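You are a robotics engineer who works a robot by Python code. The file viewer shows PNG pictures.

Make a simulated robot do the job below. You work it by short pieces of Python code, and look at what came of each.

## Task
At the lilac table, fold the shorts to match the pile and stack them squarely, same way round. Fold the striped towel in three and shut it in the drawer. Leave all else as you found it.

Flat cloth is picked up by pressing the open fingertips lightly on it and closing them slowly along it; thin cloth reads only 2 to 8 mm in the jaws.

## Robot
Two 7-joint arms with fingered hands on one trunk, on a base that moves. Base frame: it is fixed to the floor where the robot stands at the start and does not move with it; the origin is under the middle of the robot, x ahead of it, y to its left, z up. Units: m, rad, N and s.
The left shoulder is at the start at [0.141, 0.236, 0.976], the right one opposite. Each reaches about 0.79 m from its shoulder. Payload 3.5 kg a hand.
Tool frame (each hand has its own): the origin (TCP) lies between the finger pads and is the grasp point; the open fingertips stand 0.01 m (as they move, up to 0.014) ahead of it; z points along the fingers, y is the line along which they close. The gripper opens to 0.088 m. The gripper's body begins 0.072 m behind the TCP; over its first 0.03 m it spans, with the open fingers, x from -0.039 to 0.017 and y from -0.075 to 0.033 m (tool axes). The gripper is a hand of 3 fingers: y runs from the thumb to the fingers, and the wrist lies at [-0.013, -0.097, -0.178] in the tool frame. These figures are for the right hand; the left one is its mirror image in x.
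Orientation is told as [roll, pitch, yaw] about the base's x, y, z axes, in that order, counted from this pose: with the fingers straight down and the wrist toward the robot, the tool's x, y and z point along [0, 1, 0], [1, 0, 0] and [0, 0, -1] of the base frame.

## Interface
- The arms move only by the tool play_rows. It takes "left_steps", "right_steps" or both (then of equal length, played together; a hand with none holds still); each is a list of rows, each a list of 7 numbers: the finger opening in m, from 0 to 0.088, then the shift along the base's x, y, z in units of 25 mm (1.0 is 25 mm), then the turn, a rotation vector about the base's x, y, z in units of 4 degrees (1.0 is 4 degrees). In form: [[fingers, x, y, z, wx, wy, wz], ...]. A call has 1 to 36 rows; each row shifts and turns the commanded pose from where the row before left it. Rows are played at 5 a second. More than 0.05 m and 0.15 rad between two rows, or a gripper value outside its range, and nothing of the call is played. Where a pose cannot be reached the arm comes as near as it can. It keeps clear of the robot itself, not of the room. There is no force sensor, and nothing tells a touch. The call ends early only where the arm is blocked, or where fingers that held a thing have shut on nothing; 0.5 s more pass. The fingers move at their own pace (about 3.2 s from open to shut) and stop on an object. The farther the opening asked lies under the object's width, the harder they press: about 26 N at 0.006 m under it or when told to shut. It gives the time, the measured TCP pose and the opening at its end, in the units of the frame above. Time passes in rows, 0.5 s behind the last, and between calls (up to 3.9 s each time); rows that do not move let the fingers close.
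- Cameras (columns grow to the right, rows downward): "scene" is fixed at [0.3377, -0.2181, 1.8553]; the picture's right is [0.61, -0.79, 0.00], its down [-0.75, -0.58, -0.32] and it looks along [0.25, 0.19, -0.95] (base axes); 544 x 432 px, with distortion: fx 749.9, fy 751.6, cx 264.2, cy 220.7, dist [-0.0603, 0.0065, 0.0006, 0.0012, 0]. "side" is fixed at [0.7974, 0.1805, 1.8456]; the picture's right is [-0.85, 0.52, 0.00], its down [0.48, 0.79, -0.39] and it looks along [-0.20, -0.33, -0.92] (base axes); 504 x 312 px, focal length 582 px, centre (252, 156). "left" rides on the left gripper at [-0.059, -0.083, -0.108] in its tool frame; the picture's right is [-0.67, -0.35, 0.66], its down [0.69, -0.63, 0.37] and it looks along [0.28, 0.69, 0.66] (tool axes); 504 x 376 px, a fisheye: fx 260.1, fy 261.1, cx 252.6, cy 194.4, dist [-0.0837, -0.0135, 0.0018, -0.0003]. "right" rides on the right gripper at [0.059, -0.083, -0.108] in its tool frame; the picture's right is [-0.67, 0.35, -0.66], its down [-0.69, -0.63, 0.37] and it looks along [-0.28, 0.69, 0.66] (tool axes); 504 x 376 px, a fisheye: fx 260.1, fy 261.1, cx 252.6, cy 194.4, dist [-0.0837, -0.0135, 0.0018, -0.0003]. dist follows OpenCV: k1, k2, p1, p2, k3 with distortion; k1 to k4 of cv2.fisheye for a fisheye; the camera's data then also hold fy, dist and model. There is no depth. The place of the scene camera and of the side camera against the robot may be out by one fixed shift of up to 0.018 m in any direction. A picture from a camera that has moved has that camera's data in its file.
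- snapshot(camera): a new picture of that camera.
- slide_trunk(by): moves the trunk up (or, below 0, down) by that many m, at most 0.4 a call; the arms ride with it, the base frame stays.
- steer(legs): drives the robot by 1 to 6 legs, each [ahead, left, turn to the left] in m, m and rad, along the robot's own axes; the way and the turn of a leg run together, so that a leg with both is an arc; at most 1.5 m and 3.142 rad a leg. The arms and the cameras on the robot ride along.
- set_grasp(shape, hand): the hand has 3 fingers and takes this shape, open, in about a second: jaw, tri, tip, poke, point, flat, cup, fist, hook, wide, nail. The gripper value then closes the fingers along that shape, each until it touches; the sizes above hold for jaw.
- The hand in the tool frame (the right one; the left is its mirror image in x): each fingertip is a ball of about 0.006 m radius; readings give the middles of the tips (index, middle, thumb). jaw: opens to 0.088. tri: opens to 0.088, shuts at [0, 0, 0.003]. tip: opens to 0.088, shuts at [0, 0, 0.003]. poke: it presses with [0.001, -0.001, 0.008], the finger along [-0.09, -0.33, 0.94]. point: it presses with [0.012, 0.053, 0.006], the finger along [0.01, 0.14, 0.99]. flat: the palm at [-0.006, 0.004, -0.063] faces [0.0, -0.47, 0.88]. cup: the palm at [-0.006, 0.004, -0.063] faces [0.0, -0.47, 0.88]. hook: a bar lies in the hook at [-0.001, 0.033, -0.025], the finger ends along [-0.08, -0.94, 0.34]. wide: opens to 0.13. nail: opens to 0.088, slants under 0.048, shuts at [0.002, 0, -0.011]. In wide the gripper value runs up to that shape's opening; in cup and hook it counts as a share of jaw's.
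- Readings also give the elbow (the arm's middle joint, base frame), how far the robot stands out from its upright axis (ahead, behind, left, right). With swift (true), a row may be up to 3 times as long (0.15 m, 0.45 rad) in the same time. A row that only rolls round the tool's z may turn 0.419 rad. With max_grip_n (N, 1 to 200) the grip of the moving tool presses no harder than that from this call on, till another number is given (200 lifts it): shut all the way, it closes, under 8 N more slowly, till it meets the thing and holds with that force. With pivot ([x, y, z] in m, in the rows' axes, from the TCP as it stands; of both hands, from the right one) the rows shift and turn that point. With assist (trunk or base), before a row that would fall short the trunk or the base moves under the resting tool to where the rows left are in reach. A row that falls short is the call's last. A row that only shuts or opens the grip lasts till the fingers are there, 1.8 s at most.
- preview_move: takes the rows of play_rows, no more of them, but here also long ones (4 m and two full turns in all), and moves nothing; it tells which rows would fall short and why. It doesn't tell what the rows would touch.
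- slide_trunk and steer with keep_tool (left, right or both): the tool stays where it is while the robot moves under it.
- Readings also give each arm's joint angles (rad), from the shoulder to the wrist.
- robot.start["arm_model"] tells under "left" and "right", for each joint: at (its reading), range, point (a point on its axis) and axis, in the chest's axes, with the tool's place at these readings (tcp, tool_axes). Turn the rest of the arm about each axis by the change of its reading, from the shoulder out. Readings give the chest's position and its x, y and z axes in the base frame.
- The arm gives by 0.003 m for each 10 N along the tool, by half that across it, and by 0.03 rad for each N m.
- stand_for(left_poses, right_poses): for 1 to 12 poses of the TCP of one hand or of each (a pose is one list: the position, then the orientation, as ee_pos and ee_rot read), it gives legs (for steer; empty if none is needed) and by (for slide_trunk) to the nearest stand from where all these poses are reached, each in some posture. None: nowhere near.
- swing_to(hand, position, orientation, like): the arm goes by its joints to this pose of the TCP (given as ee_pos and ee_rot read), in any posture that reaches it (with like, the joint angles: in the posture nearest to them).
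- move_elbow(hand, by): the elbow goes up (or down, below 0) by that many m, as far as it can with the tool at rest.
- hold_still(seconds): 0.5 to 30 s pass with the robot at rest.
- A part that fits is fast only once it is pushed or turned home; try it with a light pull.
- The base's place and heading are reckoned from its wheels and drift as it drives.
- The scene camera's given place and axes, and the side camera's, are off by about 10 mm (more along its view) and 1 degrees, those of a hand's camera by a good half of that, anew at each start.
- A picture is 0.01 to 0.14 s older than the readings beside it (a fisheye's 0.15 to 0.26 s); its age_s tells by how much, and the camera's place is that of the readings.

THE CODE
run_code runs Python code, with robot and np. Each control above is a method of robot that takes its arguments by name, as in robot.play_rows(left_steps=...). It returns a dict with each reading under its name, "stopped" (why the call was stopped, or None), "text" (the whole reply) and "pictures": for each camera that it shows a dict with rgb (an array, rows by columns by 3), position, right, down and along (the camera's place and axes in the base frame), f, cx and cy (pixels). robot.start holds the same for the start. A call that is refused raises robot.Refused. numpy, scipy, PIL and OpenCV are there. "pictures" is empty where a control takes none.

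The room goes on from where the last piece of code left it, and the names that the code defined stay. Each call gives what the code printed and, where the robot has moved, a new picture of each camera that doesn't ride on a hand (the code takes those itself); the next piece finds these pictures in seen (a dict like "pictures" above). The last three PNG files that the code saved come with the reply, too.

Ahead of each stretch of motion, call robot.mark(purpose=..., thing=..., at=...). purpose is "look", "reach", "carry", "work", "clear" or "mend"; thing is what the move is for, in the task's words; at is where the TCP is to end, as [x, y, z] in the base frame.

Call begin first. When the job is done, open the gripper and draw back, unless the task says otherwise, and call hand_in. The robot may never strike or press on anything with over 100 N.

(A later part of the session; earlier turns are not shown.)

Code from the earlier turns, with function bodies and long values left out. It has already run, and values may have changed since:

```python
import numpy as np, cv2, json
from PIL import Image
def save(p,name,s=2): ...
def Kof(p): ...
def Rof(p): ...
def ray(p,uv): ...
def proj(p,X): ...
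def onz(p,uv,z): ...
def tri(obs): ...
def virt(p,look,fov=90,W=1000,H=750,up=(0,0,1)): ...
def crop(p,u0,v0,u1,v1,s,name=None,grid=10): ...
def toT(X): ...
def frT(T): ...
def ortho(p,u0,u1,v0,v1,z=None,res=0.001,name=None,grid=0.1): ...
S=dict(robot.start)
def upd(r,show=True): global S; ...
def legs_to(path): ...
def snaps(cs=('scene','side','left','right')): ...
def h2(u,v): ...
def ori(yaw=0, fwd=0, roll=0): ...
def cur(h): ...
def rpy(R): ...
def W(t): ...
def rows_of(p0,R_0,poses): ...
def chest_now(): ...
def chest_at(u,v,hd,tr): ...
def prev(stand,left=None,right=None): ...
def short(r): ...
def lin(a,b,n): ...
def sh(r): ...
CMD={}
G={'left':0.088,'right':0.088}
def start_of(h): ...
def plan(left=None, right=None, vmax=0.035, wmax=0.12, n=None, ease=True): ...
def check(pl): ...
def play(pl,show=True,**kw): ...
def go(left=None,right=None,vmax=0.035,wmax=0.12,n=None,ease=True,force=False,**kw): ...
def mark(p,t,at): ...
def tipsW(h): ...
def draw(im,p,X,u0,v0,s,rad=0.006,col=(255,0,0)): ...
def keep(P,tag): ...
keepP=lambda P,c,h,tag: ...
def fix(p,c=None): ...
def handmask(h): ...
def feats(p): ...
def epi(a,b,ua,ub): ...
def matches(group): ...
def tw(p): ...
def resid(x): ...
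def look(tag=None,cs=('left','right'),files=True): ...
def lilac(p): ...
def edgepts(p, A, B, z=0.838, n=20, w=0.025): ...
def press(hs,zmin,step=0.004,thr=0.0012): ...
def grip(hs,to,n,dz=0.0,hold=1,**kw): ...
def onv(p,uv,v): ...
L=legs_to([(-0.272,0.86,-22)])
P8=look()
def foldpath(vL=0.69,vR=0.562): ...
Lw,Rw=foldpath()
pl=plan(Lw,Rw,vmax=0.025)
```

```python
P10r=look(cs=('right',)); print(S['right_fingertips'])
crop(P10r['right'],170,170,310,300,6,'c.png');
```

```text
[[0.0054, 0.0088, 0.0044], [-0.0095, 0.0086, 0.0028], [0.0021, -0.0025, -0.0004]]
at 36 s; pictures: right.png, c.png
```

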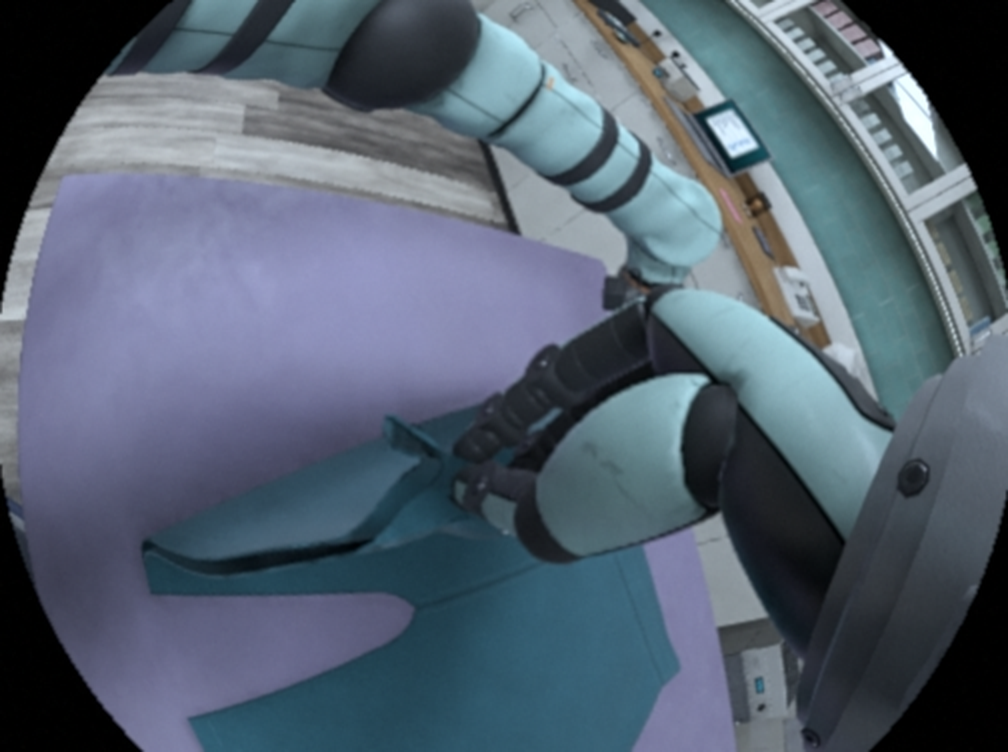

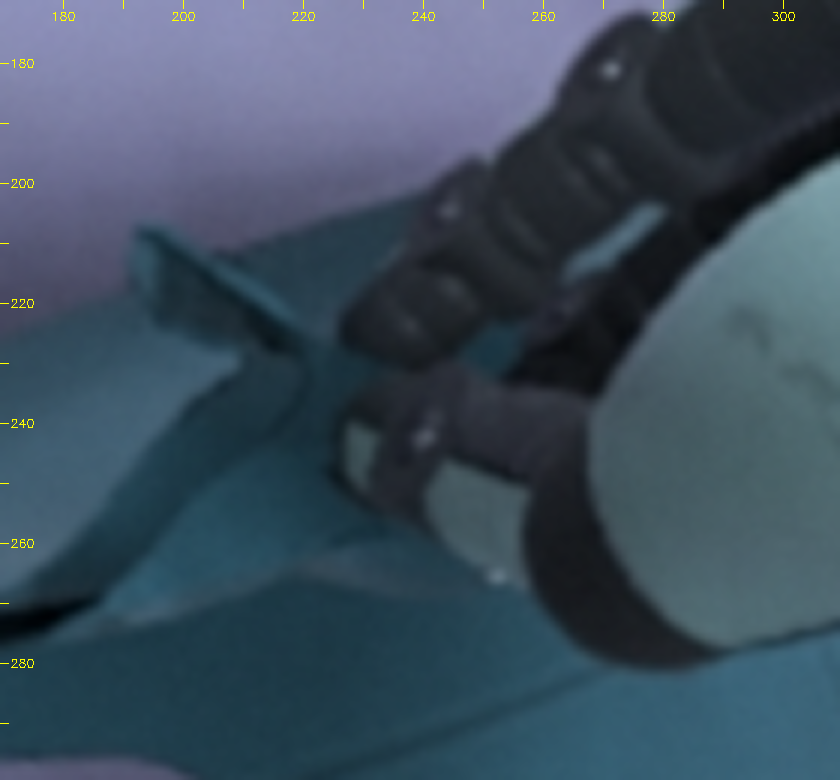

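```python
Lw=[((0.526,1.005,0.885),ori(-44),None),((0.52,0.95,0.95),ori(-40,4),None),((0.515,0.85,0.98),ori(-35,10),None),((0.513,0.77,0.955),ori(-28,16),None),((0.512,0.715,0.905),ori(-22,20),None),((0.512,0.70,0.878),ori(-20,20),None),(None,None,None)]
Rw=[((0.182,0.90,1.045),ori(42),None),((0.162,0.87,1.058),ori(42,3),None),((0.142,0.79,1.055),ori(42,12),None),((0.132,0.69,1.01),ori(45,22),None),((0.129,0.605,0.92),ori(50,32),None),((0.128,0.582,0.878),ori(50,35),None),(None,None,None)]
mark('work','shorts',(0.512,0.70,0.878))
r=go(Lw,Rw,vmax=0.025)
P11=look()
```

```text
stopped: None | t 41.7
left T [0.512  0.6997 0.8774] rot [  0.4 -19.9  -3.5] w 0.0026 elb [0.197 0.992 1.042] q [1.44, 0.578, -1.108, 0.944, 0.777, -0.941, 1.285]
right T [0.1279 0.5819 0.8783] rot [ -0.1 -34.8  66.3] w 0.0013 elb [-0.168  0.329  1.164] q [1.751, 1.286, -2.08, 2.016, -1.976, -0.51, -2.667]
base T [-0.2694  0.8614] hd -22.2 chest [-0.2362  0.8463  1.1016] ax [ 0.975 -0.095 -0.2  ] trunk [-0.18, 0.274] out [0.81, 0.25, 0.37, 0.53]
left err mm [ 0.1 -0.3 -0.6] deg 0.4 tips [[-0.0051, 0.0113, 0.0036], [0.0097, 0.0028, 0.0012], [-0.0012, -0.0005, -0.0004]]
right err mm [-0.1 -0.1  0.3] deg 0.44 tips [[0.0044, 0.009, 0.0038], [-0.0101, 0.0058, 0.0025], [0.001, -0.0008, 0.0]]
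at 42 s; pictures: scene, side, left.png, right.png
```

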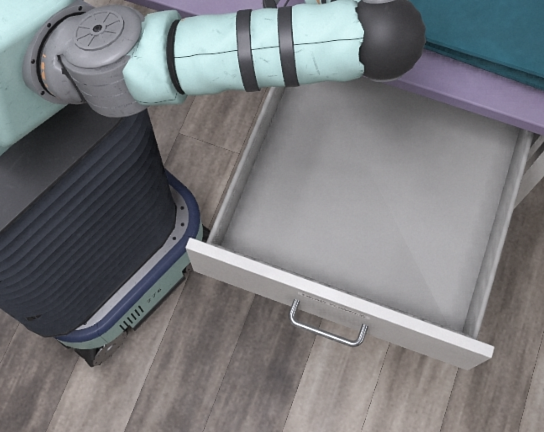

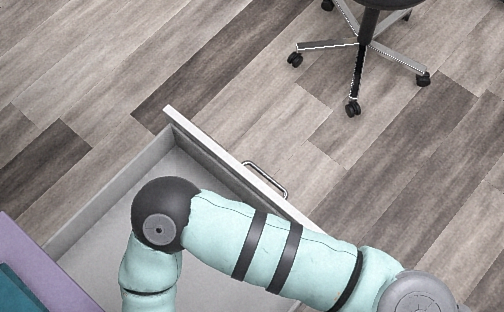

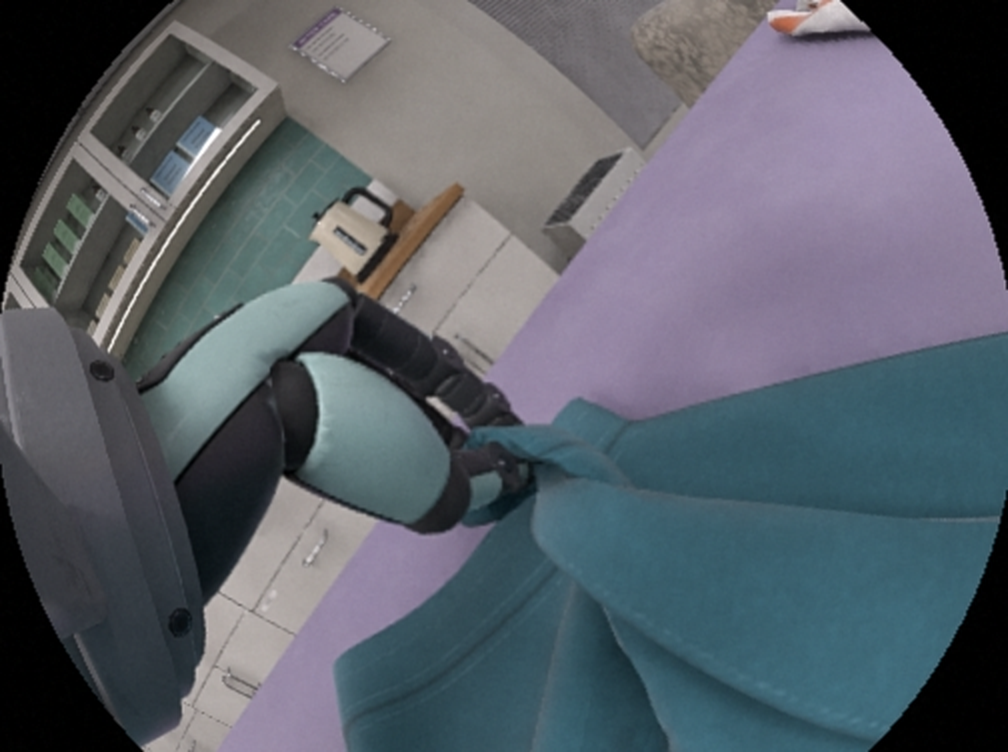

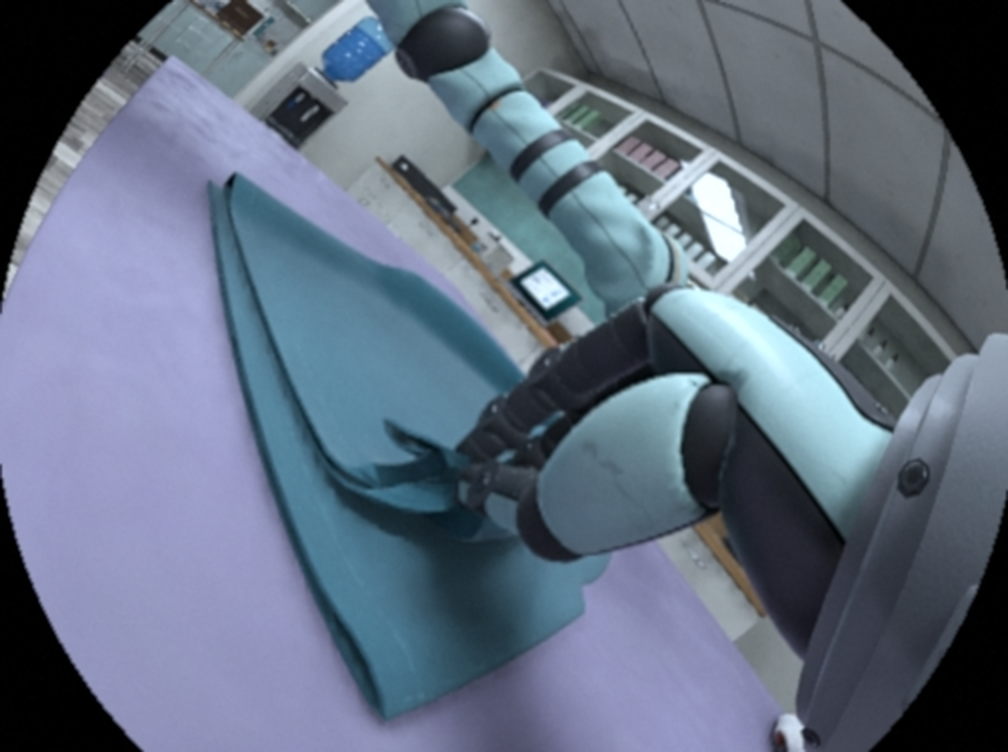

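```python
ortho(fix(P11['left']),0.3,0.7,0.5,0.95,z=0.85,res=0.0005,name='a.png',grid=0.05);
ortho(fix(P11['right']),-0.02,0.4,0.45,0.95,z=0.848,res=0.0005,name='b.png',grid=0.05);
im=crop(P11['right'],140,170,310,300,6); Image.fromarray(np.clip((im/255.)**0.7*255*1.2,0,255).astype(np.uint8)).save('c.png')
```

```text
at 42 s; pictures: a.png, b.png, c.png
```

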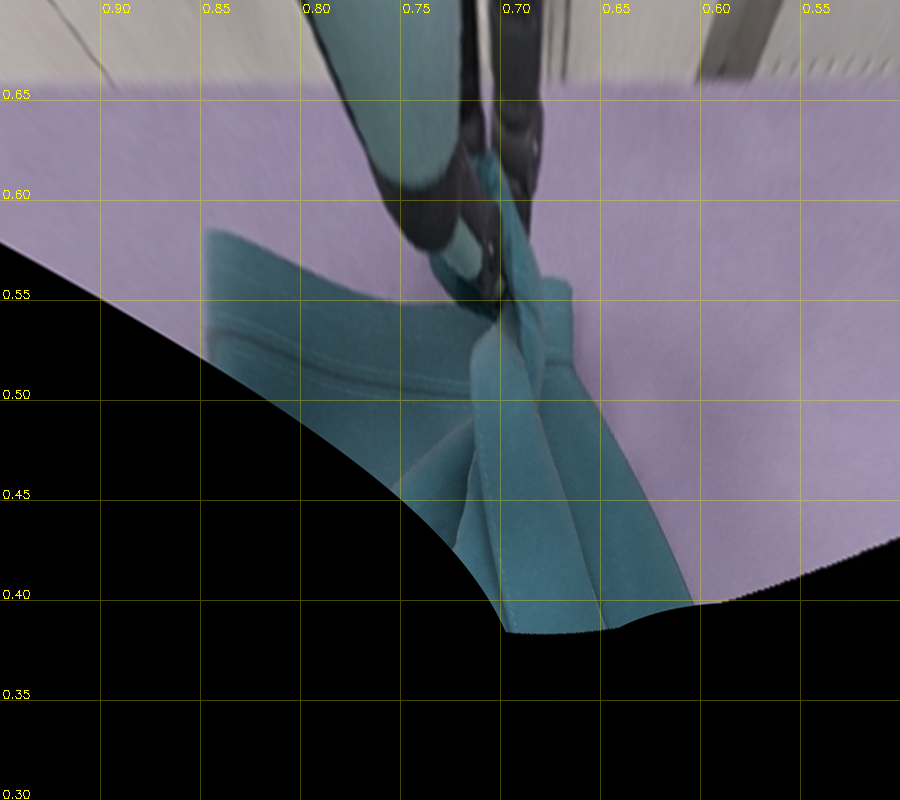

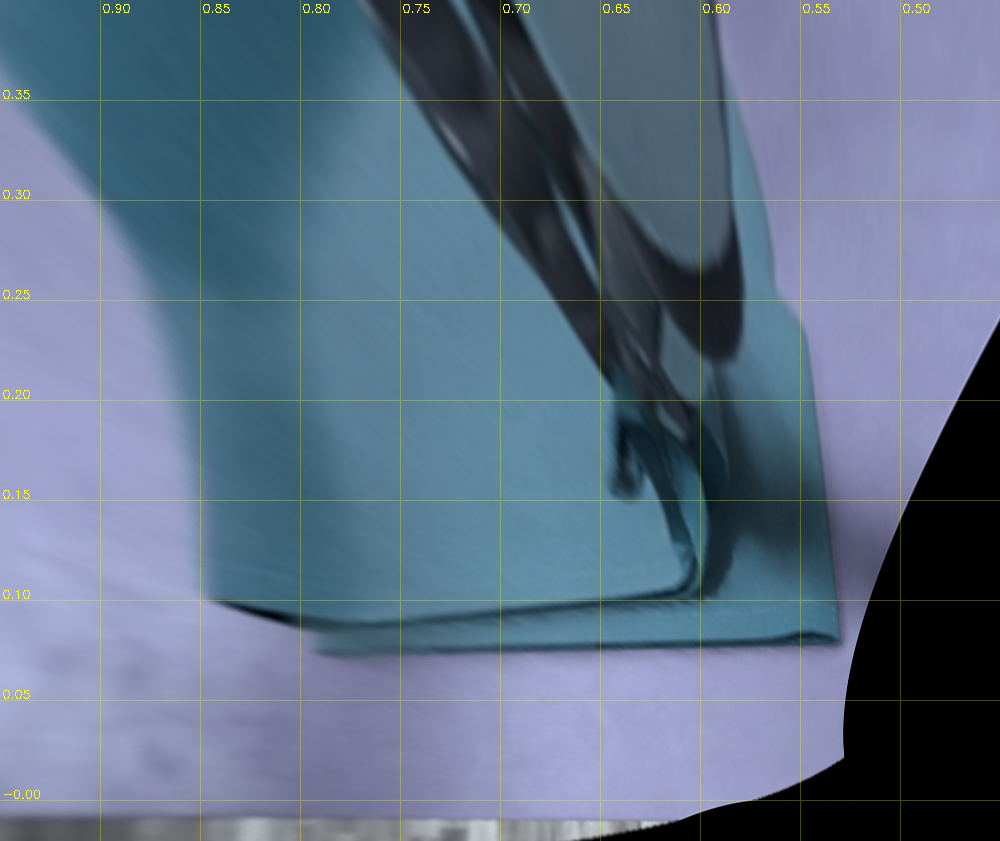

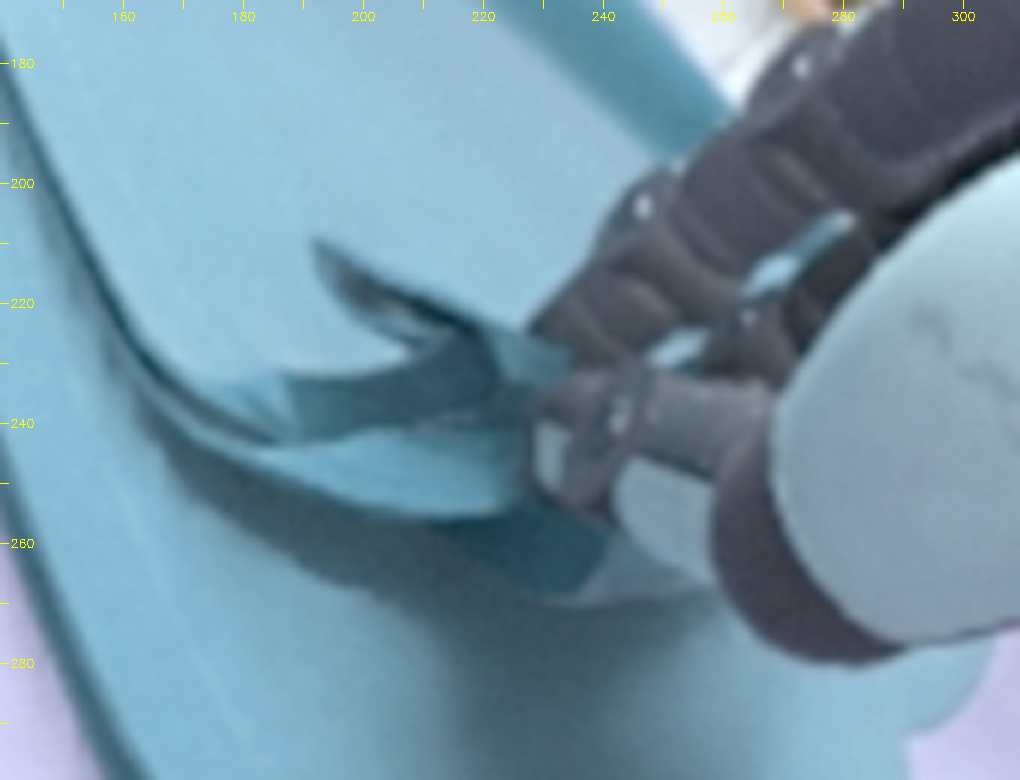

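```python
mark('work','shorts',(0.51,0.68,0.866))
r=go(left=[((0.511,0.68,0.866),None,None)],right=[((0.120,0.548,0.866),None,None)],vmax=0.012,show=False)
print(S['left_grip_width'],S['right_grip_width'],r and r['stopped'])
mark('clear','shorts',(0.45,0.66,1.02))
r=grip(['left','right'],0.04,6,hold=1,show=False)
r=go(left=[((0.52,0.665,0.90),None,0.045),((0.46,0.70,0.98),ori(-15,10),0.05),((0.36,0.84,1.02),ori(-10,0),0.06),(None,None,None)],
     right=[((0.11,0.52,0.895),None,0.045),((0.12,0.51,0.97),ori(30,15),0.05),((0.20,0.55,1.04),ori(0,0),0.06),(None,None,None)])
P12=look()
```

```text
0.0026 0.0013 None
NOT PLAYED {'right hand would fall short': 'row 7, 8, 9, 10, 11, 12 (row 7: joint 3 at its end (1 is at the shoulder); short by 0.012 m and 0.07 rad; another posture of the arm reaches the last pose; with assist the robot looks for a place from which the rows are in reach)'}
at 47 s; pictures: scene, side, left.png, right.png
```

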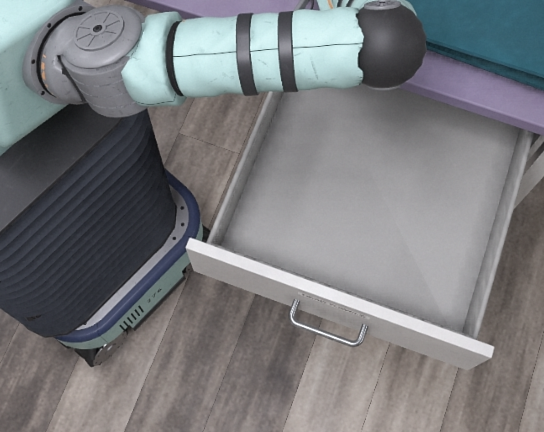

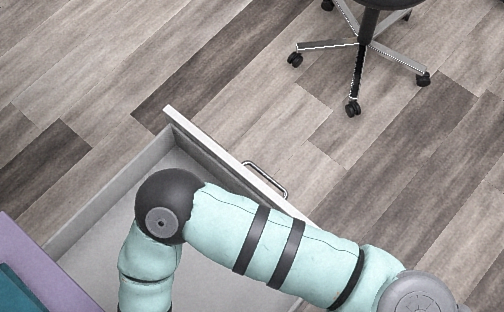

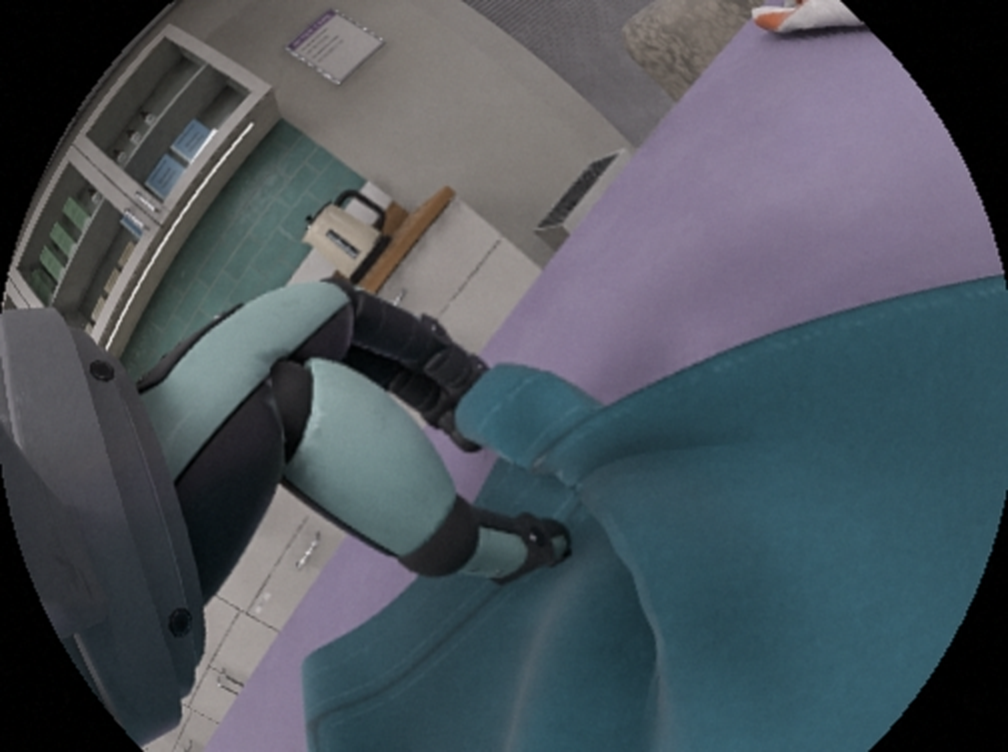

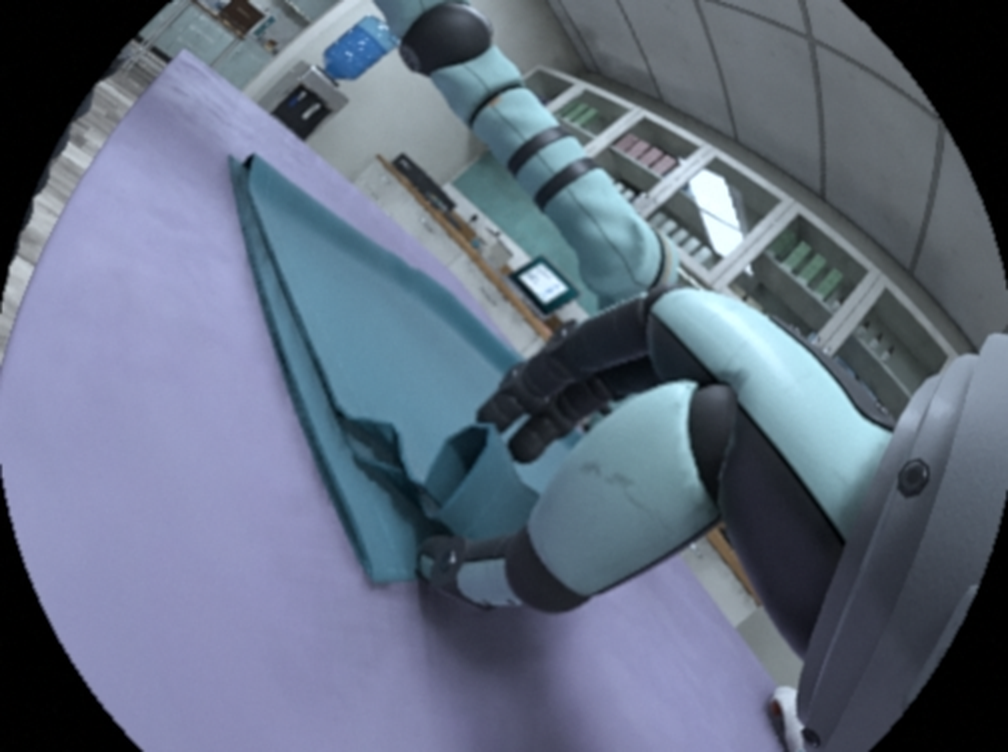

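```python
Lw=[((0.535,0.645,0.872),None,0.04),((0.55,0.63,0.91),None,0.045),((0.48,0.70,0.99),ori(-15,10),0.05),((0.36,0.84,1.03),ori(-10,0),0.06),(None,None,None)]
for name,Rw in {'a':[((0.10,0.505,0.872),None,0.04),((0.10,0.48,0.91),ori(50,20),0.045),((0.14,0.50,0.98),ori(35,0),0.05),((0.20,0.55,1.04),ori(0,0),0.06),(None,None,None)],
 'b':[((0.10,0.505,0.872),None,0.04),((0.10,0.48,0.91),ori(35,35),0.045),((0.14,0.50,0.98),ori(5,25),0.05),((0.20,0.55,1.04),ori(0,0),0.06),(None,None,None)],
 'c':[((0.10,0.505,0.872),ori(50,25),0.04),((0.10,0.48,0.91),ori(50,5),0.045),((0.14,0.50,0.98),ori(25,0),0.05),((0.20,0.55,1.04),ori(0,0),0.06),(None,None,None)]}.items():
    print(name,{k:v[:150] for k,v in check(plan(Lw,Rw)).items()})
print(S['right_joint angles'],S['left_joint angles'])
```

```text
a {'left hand would fall short': 'row 2, 3, 4 (row 2: the arm is stretched; short by 0.006 m and 0.0 rad; another posture of the arm reaches the last pose; with assist the robot looks ', 'right hand would fall short': 'row 7, 8, 9, 11, 13 (row 7: joint 3, 5 at its end (1 is at the shoulder); short by 0.02 m and 0.105 rad; another posture of the arm reaches the last p'}
b {'left hand would fall short': 'row 2, 3, 4 (row 2: the arm is stretched; short by 0.006 m and 0.0 rad; another posture of the arm reaches the last pose; with assist the robot looks '}
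c {'left hand would fall short': 'row 2, 3, 4 (row 2: the arm is stretched; short by 0.005 m and 0.0 rad; another posture of the arm reaches the last pose; with assist the robot looks ', 'right hand would fall short': 'row 6, 7, 8, 9, 11 (row 6: joint 3, 5 at its end (1 is at the shoulder); short by 0.017 m and 0.087 rad; another posture of the arm reaches the last p'}
[1.751, 1.316, -2.154, 1.946, -2.072, -0.632, -2.539] [1.457, 0.49, -1.115, 0.829, 0.747, -0.897, 1.272]
at 47 s; pictures: scene, side
```

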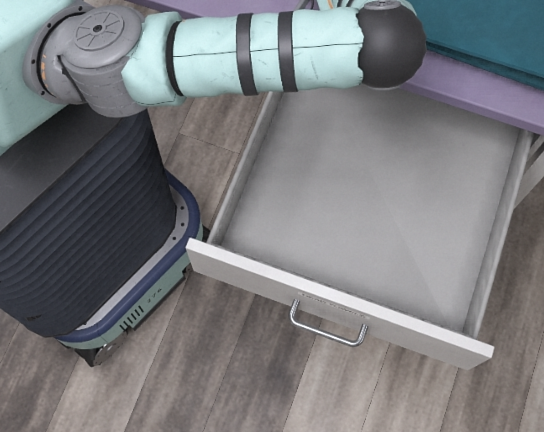

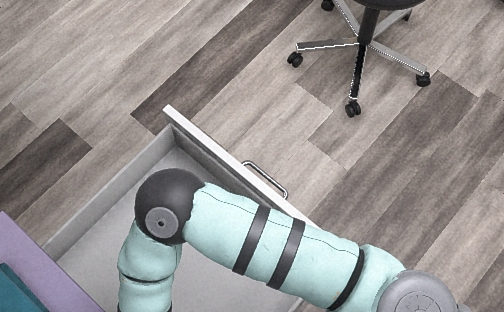

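```python
Lw=[((0.52,0.645,0.875),ori(-22,27),0.04),((0.52,0.635,0.915),ori(-22,28),0.045),((0.45,0.72,0.99),ori(-15,10),0.05),((0.28,0.87,1.04),ori(0,0),0.06),(None,None,None)]
Rw=[((0.10,0.505,0.872),None,0.04),((0.10,0.48,0.91),ori(35,35),0.045),((0.13,0.49,0.98),ori(5,25),0.05),((0.18,0.52,1.04),ori(0,0),0.06),(None,None,None)]
r=go(Lw,Rw)
P13=look()
ortho(fix(P13['right']),0.0,0.66,0.4,1.0,z=0.85,res=0.0007,name='c.png',grid=0.05);
```

```text
stopped: None | t 51.8
left T [0.2802 0.8695 1.0396] rot [-0.1  0.  16.5] w 0.0607 elb [0.175 1.168 1.17 ] q [1.649, 1.285, -1.009, 2.138, 1.967, -2.152, 2.295]
right T [0.1804 0.5209 1.0402] rot [ 0.  -0.1 16.6] w 0.0584 elb [-0.142  0.338  1.158] q [1.628, 1.196, -0.998, 1.941, -2.244, 1.543, -2.815]
base T [-0.2694  0.8614] hd -22.2 chest [-0.236   0.8469  1.1002] ax [ 0.975 -0.095 -0.202] trunk [-0.18, 0.274] out [0.6, 0.25, 0.52, 0.5]
left err mm [ 0.3 -0.4 -0.4] deg 0.15 tips [[-0.0049, 0.0356, 0.0028], [0.0102, 0.0357, 0.0035], [-0.0003, -0.0368, 0.0039]]
right err mm [0.2 0.9 0.2] deg 0.12 tips [[0.0049, 0.0358, 0.0028], [-0.0094, 0.0357, 0.0037], [-0.0004, -0.0365, 0.0033]]
at 52 s; pictures: scene, side, left.png, right.png, c.png
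```

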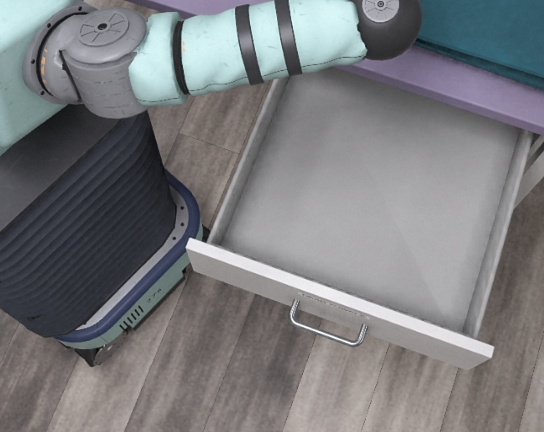

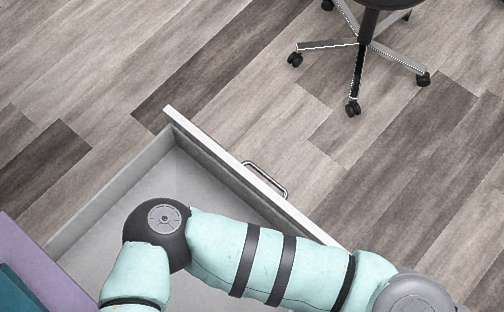

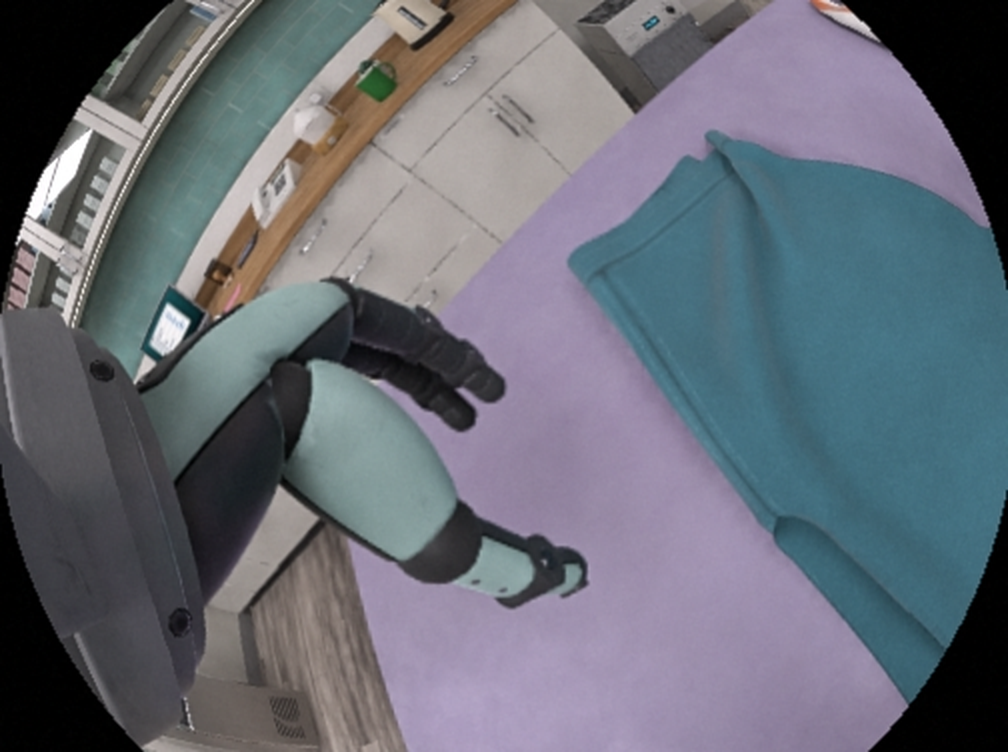

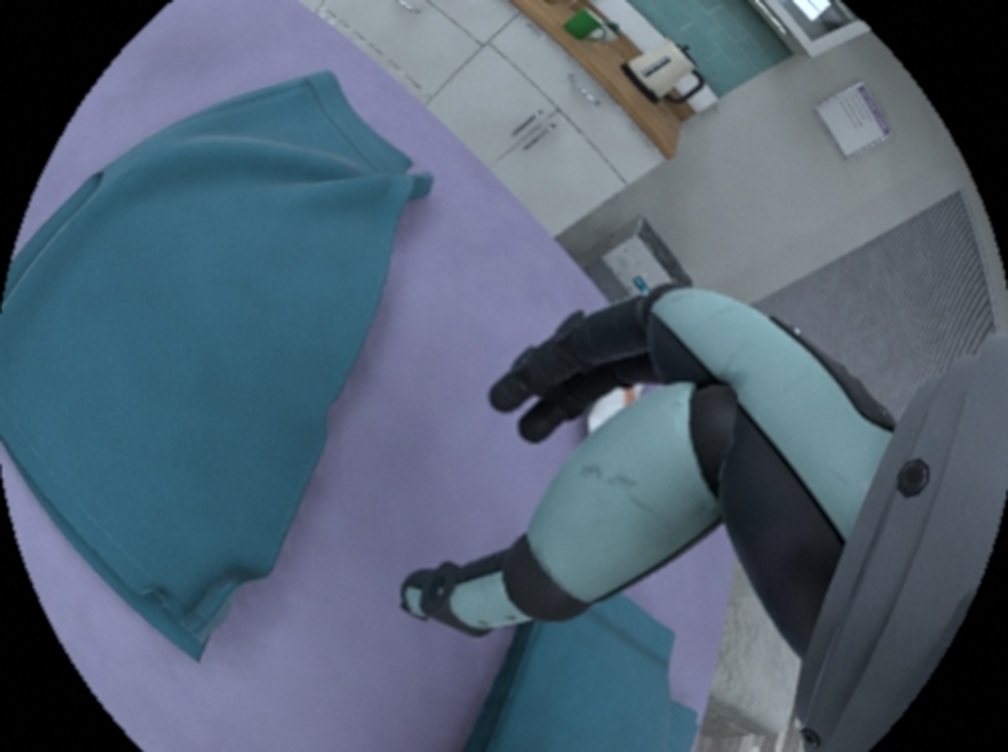

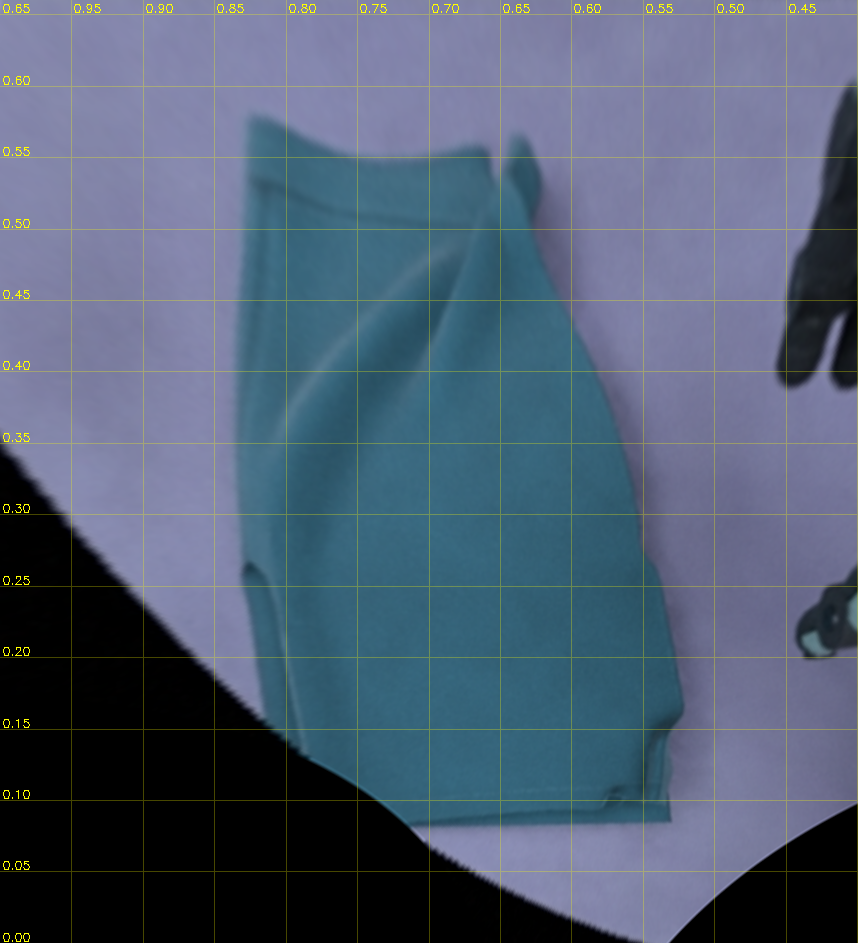

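```python
def enh(im,lo=0.12,hi=0.62): return (np.clip((im/255.-lo)/(hi-lo),0,1)*255).astype(np.uint8)
def zoom(p,t,fov,name=None,W_=800,H_=600,**k):
    q=fix(p); im=enh(virt(q,W(t)-q['position'],fov,W_,H_),**k)
    if name: Image.fromarray(im).save(name)
    return im
Image.fromarray(np.hstack([zoom(P13['left'],(0.5,0.68,0.86),35,W_=600),zoom(P13['right'],(0.5,0.68,0.86),30,W_=600)])).save('a.png')
zoom(P13['right'],(0.12,0.55,0.855),30,'b.png')
ortho(fix(P13['left']),0.1,0.66,0.45,0.95,z=0.85,res=0.0007,name='c.png',grid=0.05);
```

```text
at 52 s; pictures: a.png, b.png, c.png
```

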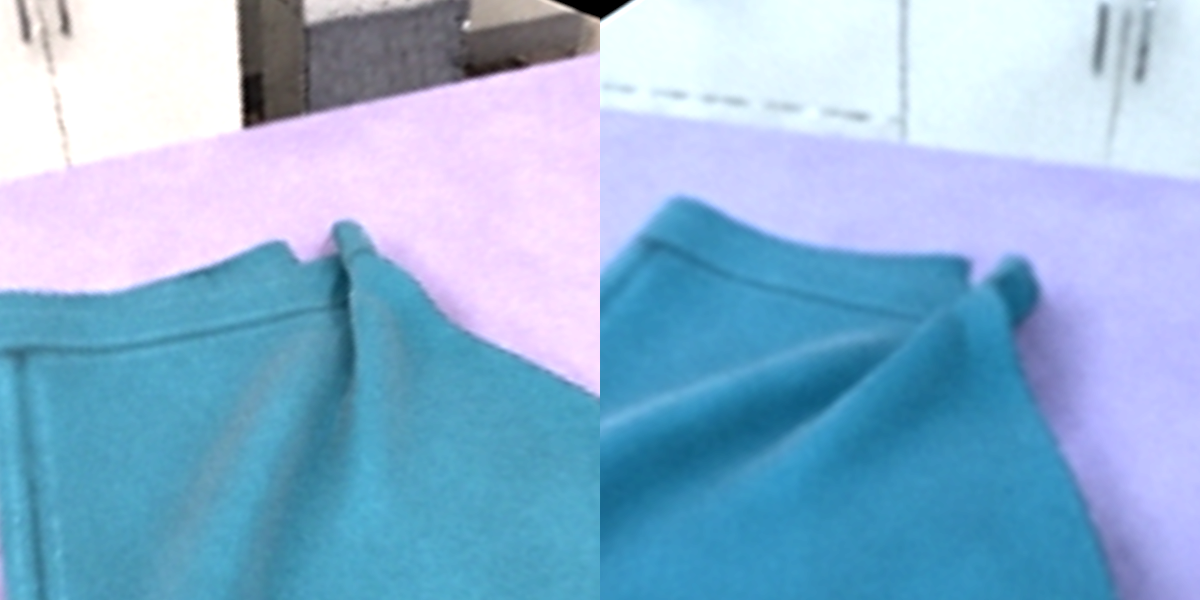

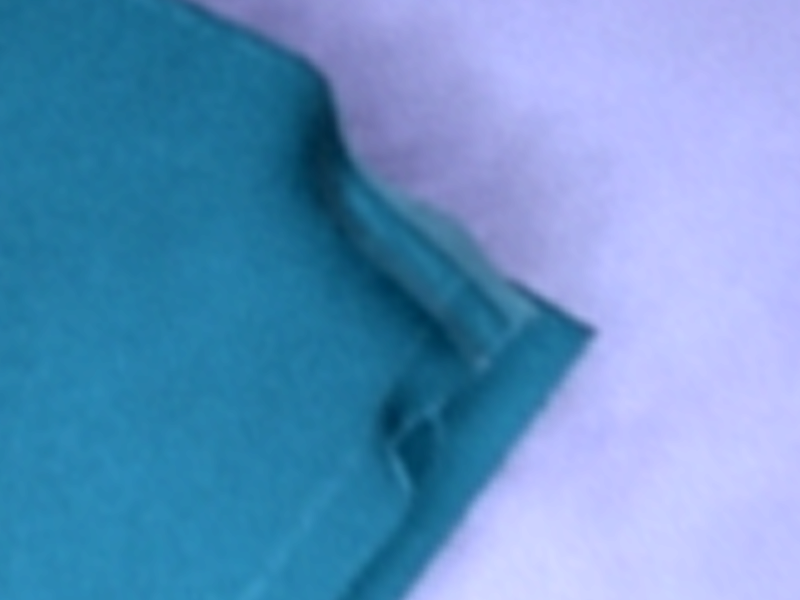

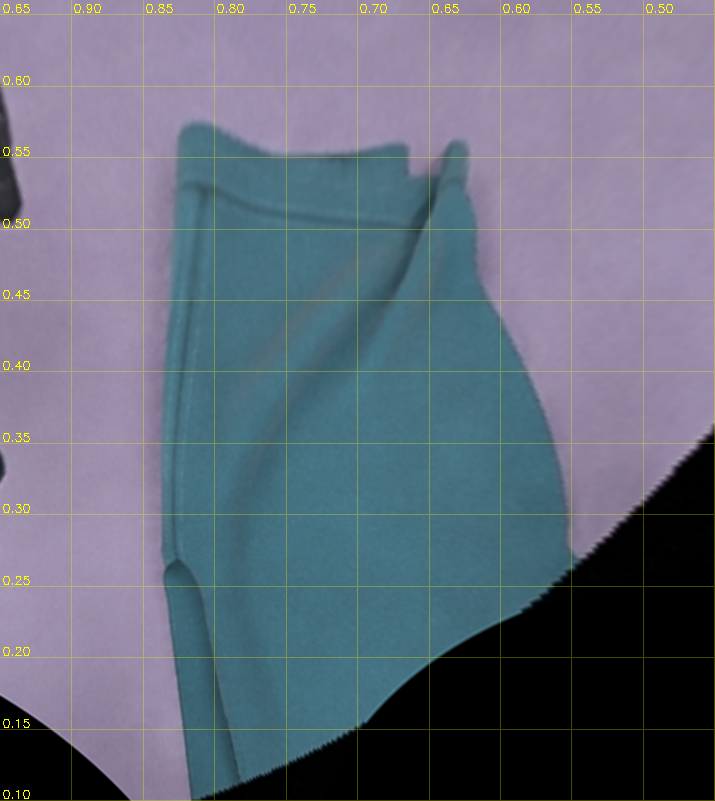

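```python
def T3(*ob):
    X,e=tri([(fix(p),h2(*uv)) for p,uv in ob]); return toT(X)[0].round(4),e
l,rr=P13['left'],P13['right']
for n,a,b in [('tip',(711,131),(431,176)),('fold top',(572,256),(329,71)),('seam at band',(604,268),(309,77)),('lower corner',(685,156),(411,161)),('crotch',(778,518),(101,174))]:
    print(n,T3((l,a),(rr,b)))
for y in (-90,-75,-60):
    print(y,{k:v[:130] for k,v in check(plan(left=[((0.42,0.83,0.93),ori(y),0.05),((0.44,0.817,0.858),None,None),((0.445,0.85,0.885),None,None),((0.445,0.88,0.865),None,None)])).items()})
```

```text
tip (array([0.5449, 0.633 , 0.8612]), [0.0004, 0.0004])
fold top (array([0.5602, 0.8156, 0.8591]), [0.001, 0.001])
seam at band (array([0.5029, 0.8037, 0.8735]), [0.0016, 0.0016])
lower corner (array([0.5666, 0.664 , 0.843 ]), [0.0001, 0.0001])
crotch (array([0.2672, 0.8267, 0.8482]), [0.0014, 0.0014])
-90 {}
-75 {}
-60 {}
at 52 s; pictures: scene, side
```

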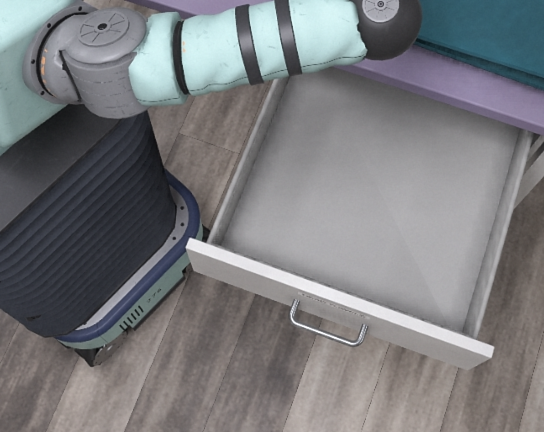

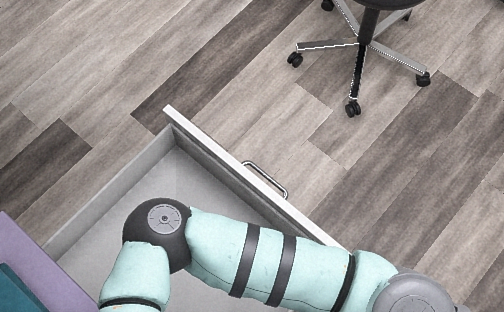

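```python
mark('mend','shorts',(0.455,0.815,0.861))
r=go(left=[((0.40,0.83,0.95),ori(-70),0.055),((0.455,0.815,0.89),ori(-88),0.052),((0.455,0.815,0.861),None,None),(None,None,None)])
P14=look()
zoom(P14['right'],(0.45,0.76,0.86),40,'right.png');
```

```text
stopped: None | t 55.9
left T [0.4556 0.8148 0.8603] rot [  0.1   0.2 -71.4] w 0.0525 elb [0.199 1.031 1.03 ] q [1.325, 0.649, -0.52, 0.672, 1.946, -1.6, -0.593]
right T [0.1804 0.5208 1.0402] rot [ 0.  -0.1 16.6] w 0.0584 elb [-0.142  0.338  1.158] q [1.628, 1.196, -0.998, 1.944, -2.244, 1.543, -2.815]
base T [-0.2694  0.8614] hd -22.2 chest [-0.2355  0.8466  1.1003] ax [ 0.975 -0.095 -0.202] trunk [-0.18, 0.274] out [0.73, 0.25, 0.41, 0.5]
left err mm [ 0.6 -0.  -0.7] deg 0.21 tips [[-0.0053, 0.0316, 0.0049], [0.0089, 0.0313, 0.0032], [0.0002, -0.0323, 0.0027]]
at 56 s; pictures: scene, side, left.png, right.png
```

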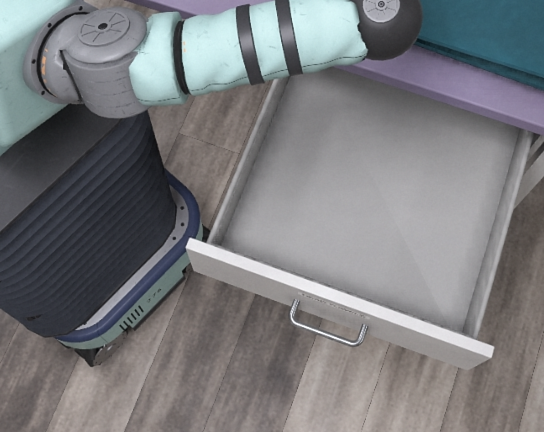

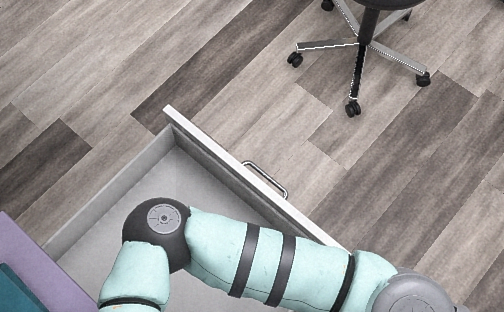

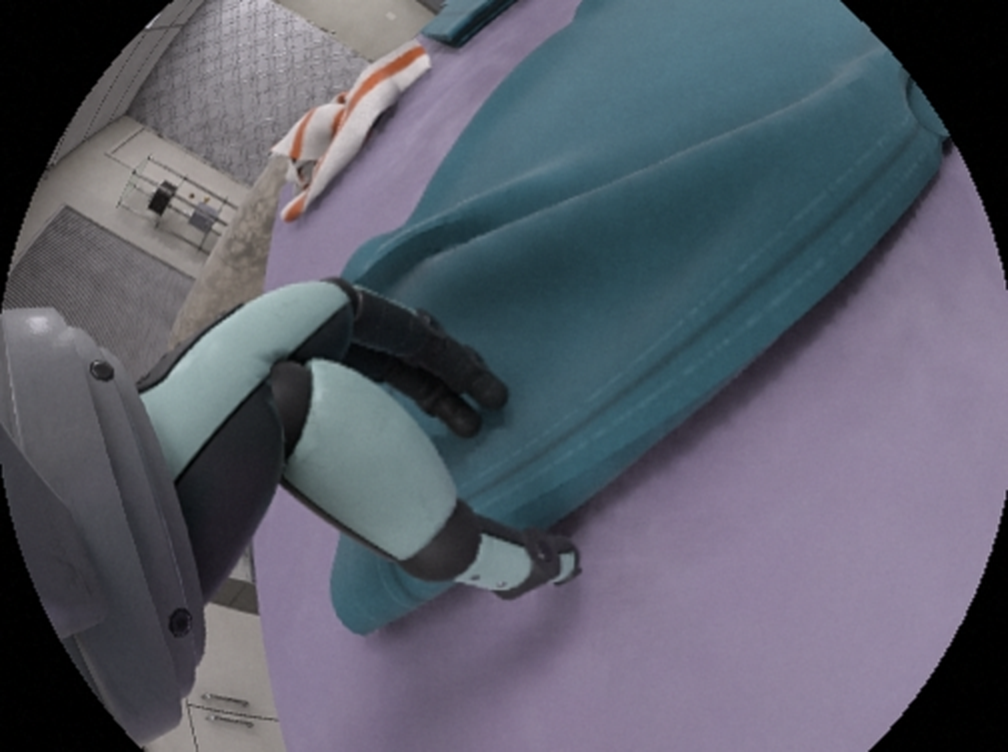

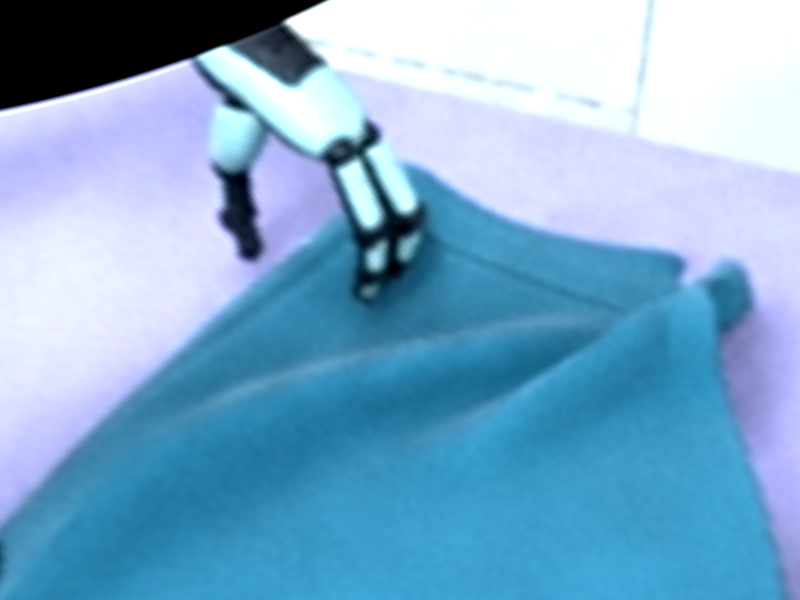

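```python
r=grip(['left'],0.002,10,dz=-0.0045,max_grip_n=8)
P15=look()
zoom(P15['right'],(0.45,0.76,0.86),40,'right.png');
```

```text
stopped: None | t 59.1
left T [0.4549 0.8148 0.8572] rot [  0.1   0.2 -71.4] w 0.0132 elb [0.198 1.031 1.029] q [1.319, 0.646, -0.52, 0.672, 1.943, -1.595, -0.6]
right T [0.1803 0.5207 1.0403] rot [ 0.  -0.1 16.6] w 0.0584 elb [-0.142  0.338  1.158] q [1.627, 1.196, -0.998, 1.944, -2.244, 1.543, -2.815]
base T [-0.2694  0.8614] hd -22.2 chest [-0.2358  0.8465  1.1003] ax [ 0.975 -0.095 -0.202] trunk [-0.18, 0.274] out [0.72, 0.25, 0.41, 0.5]
left err mm [-0.  -0.2  0.7] deg 0.21 tips [[-0.0054, 0.0089, 0.0019], [0.0096, 0.0123, 0.0019], [-0.0009, -0.0072, 0.001]]
at 59 s; pictures: scene, side, left.png, right.png
```

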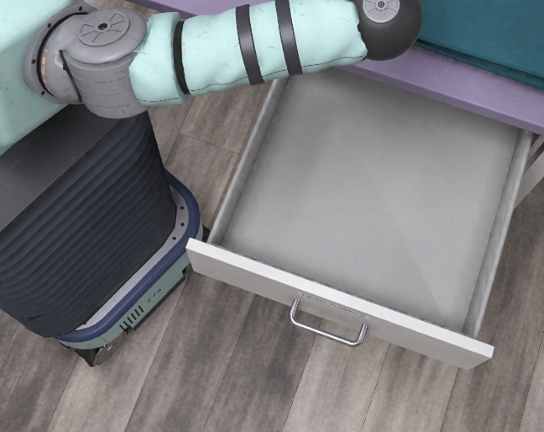

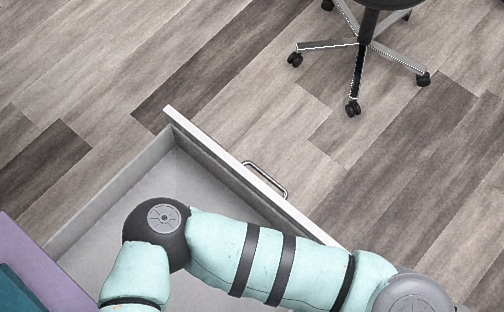

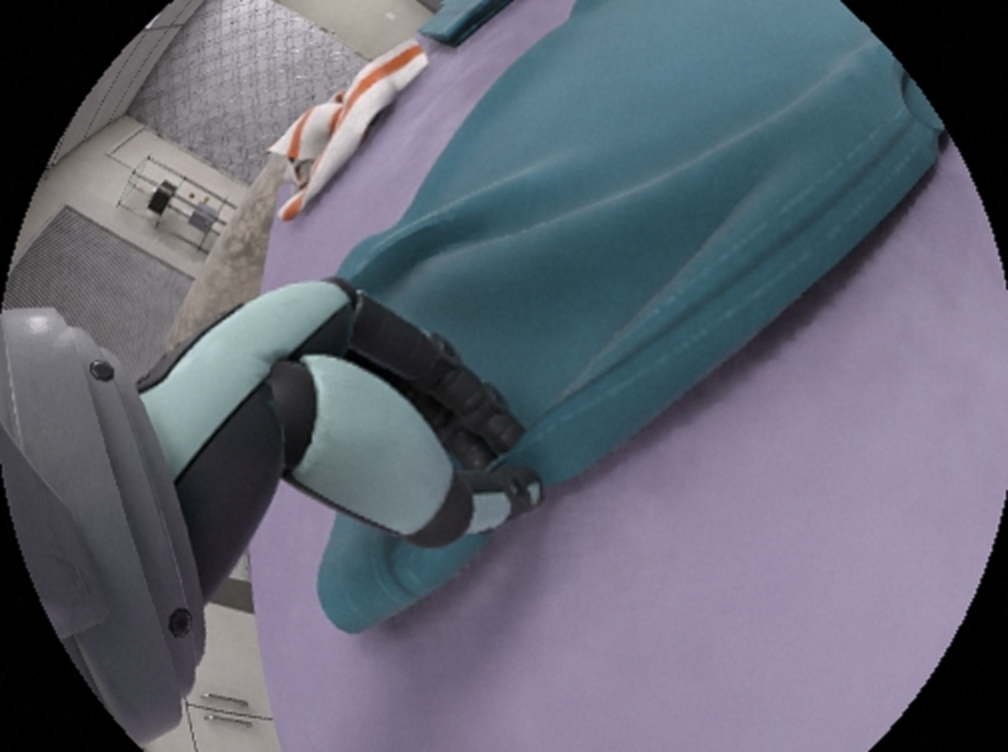

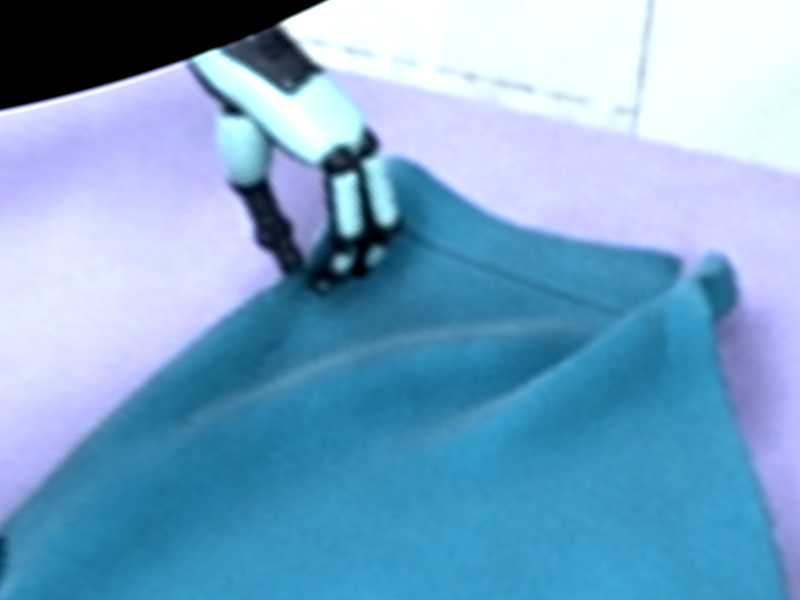

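```python
mark('mend','shorts',(0.46,0.85,0.868))
r=go(left=[((0.457,0.828,0.874),ori(-88,8),None),((0.46,0.85,0.868),ori(-88,18),None),(None,None,None)],vmax=0.01)
P16=look()
ortho(fix(P16['right']),0.0,0.66,0.4,1.0,z=0.85,res=0.0007,name='right.png',grid=0.05);
```

```text
stopped: None | t 60.9
left T [0.4599 0.85   0.8678] rot [  0.  -17.7 -71.4] w 0.0102 elb [0.188 1.078 1.   ] q [1.152, 0.726, -0.304, 0.74, 2.147, -1.576, -0.785]
right T [0.1805 0.5207 1.0402] rot [ 0.  -0.1 16.6] w 0.0584 elb [-0.142  0.338  1.158] q [1.628, 1.196, -0.998, 1.944, -2.244, 1.543, -2.815]
base T [-0.2694  0.8614] hd -22.2 chest [-0.2355  0.8466  1.1003] ax [ 0.975 -0.095 -0.202] trunk [-0.18, 0.274] out [0.71, 0.25, 0.46, 0.5]
left err mm [-0.1  0.  -0.2] deg 0.3 tips [[-0.0054, 0.0089, 0.0019], [0.0094, 0.0099, 0.0023], [-0.0018, -0.0057, 0.0012]]
at 61 s; pictures: scene, side, left.png, right.png
```

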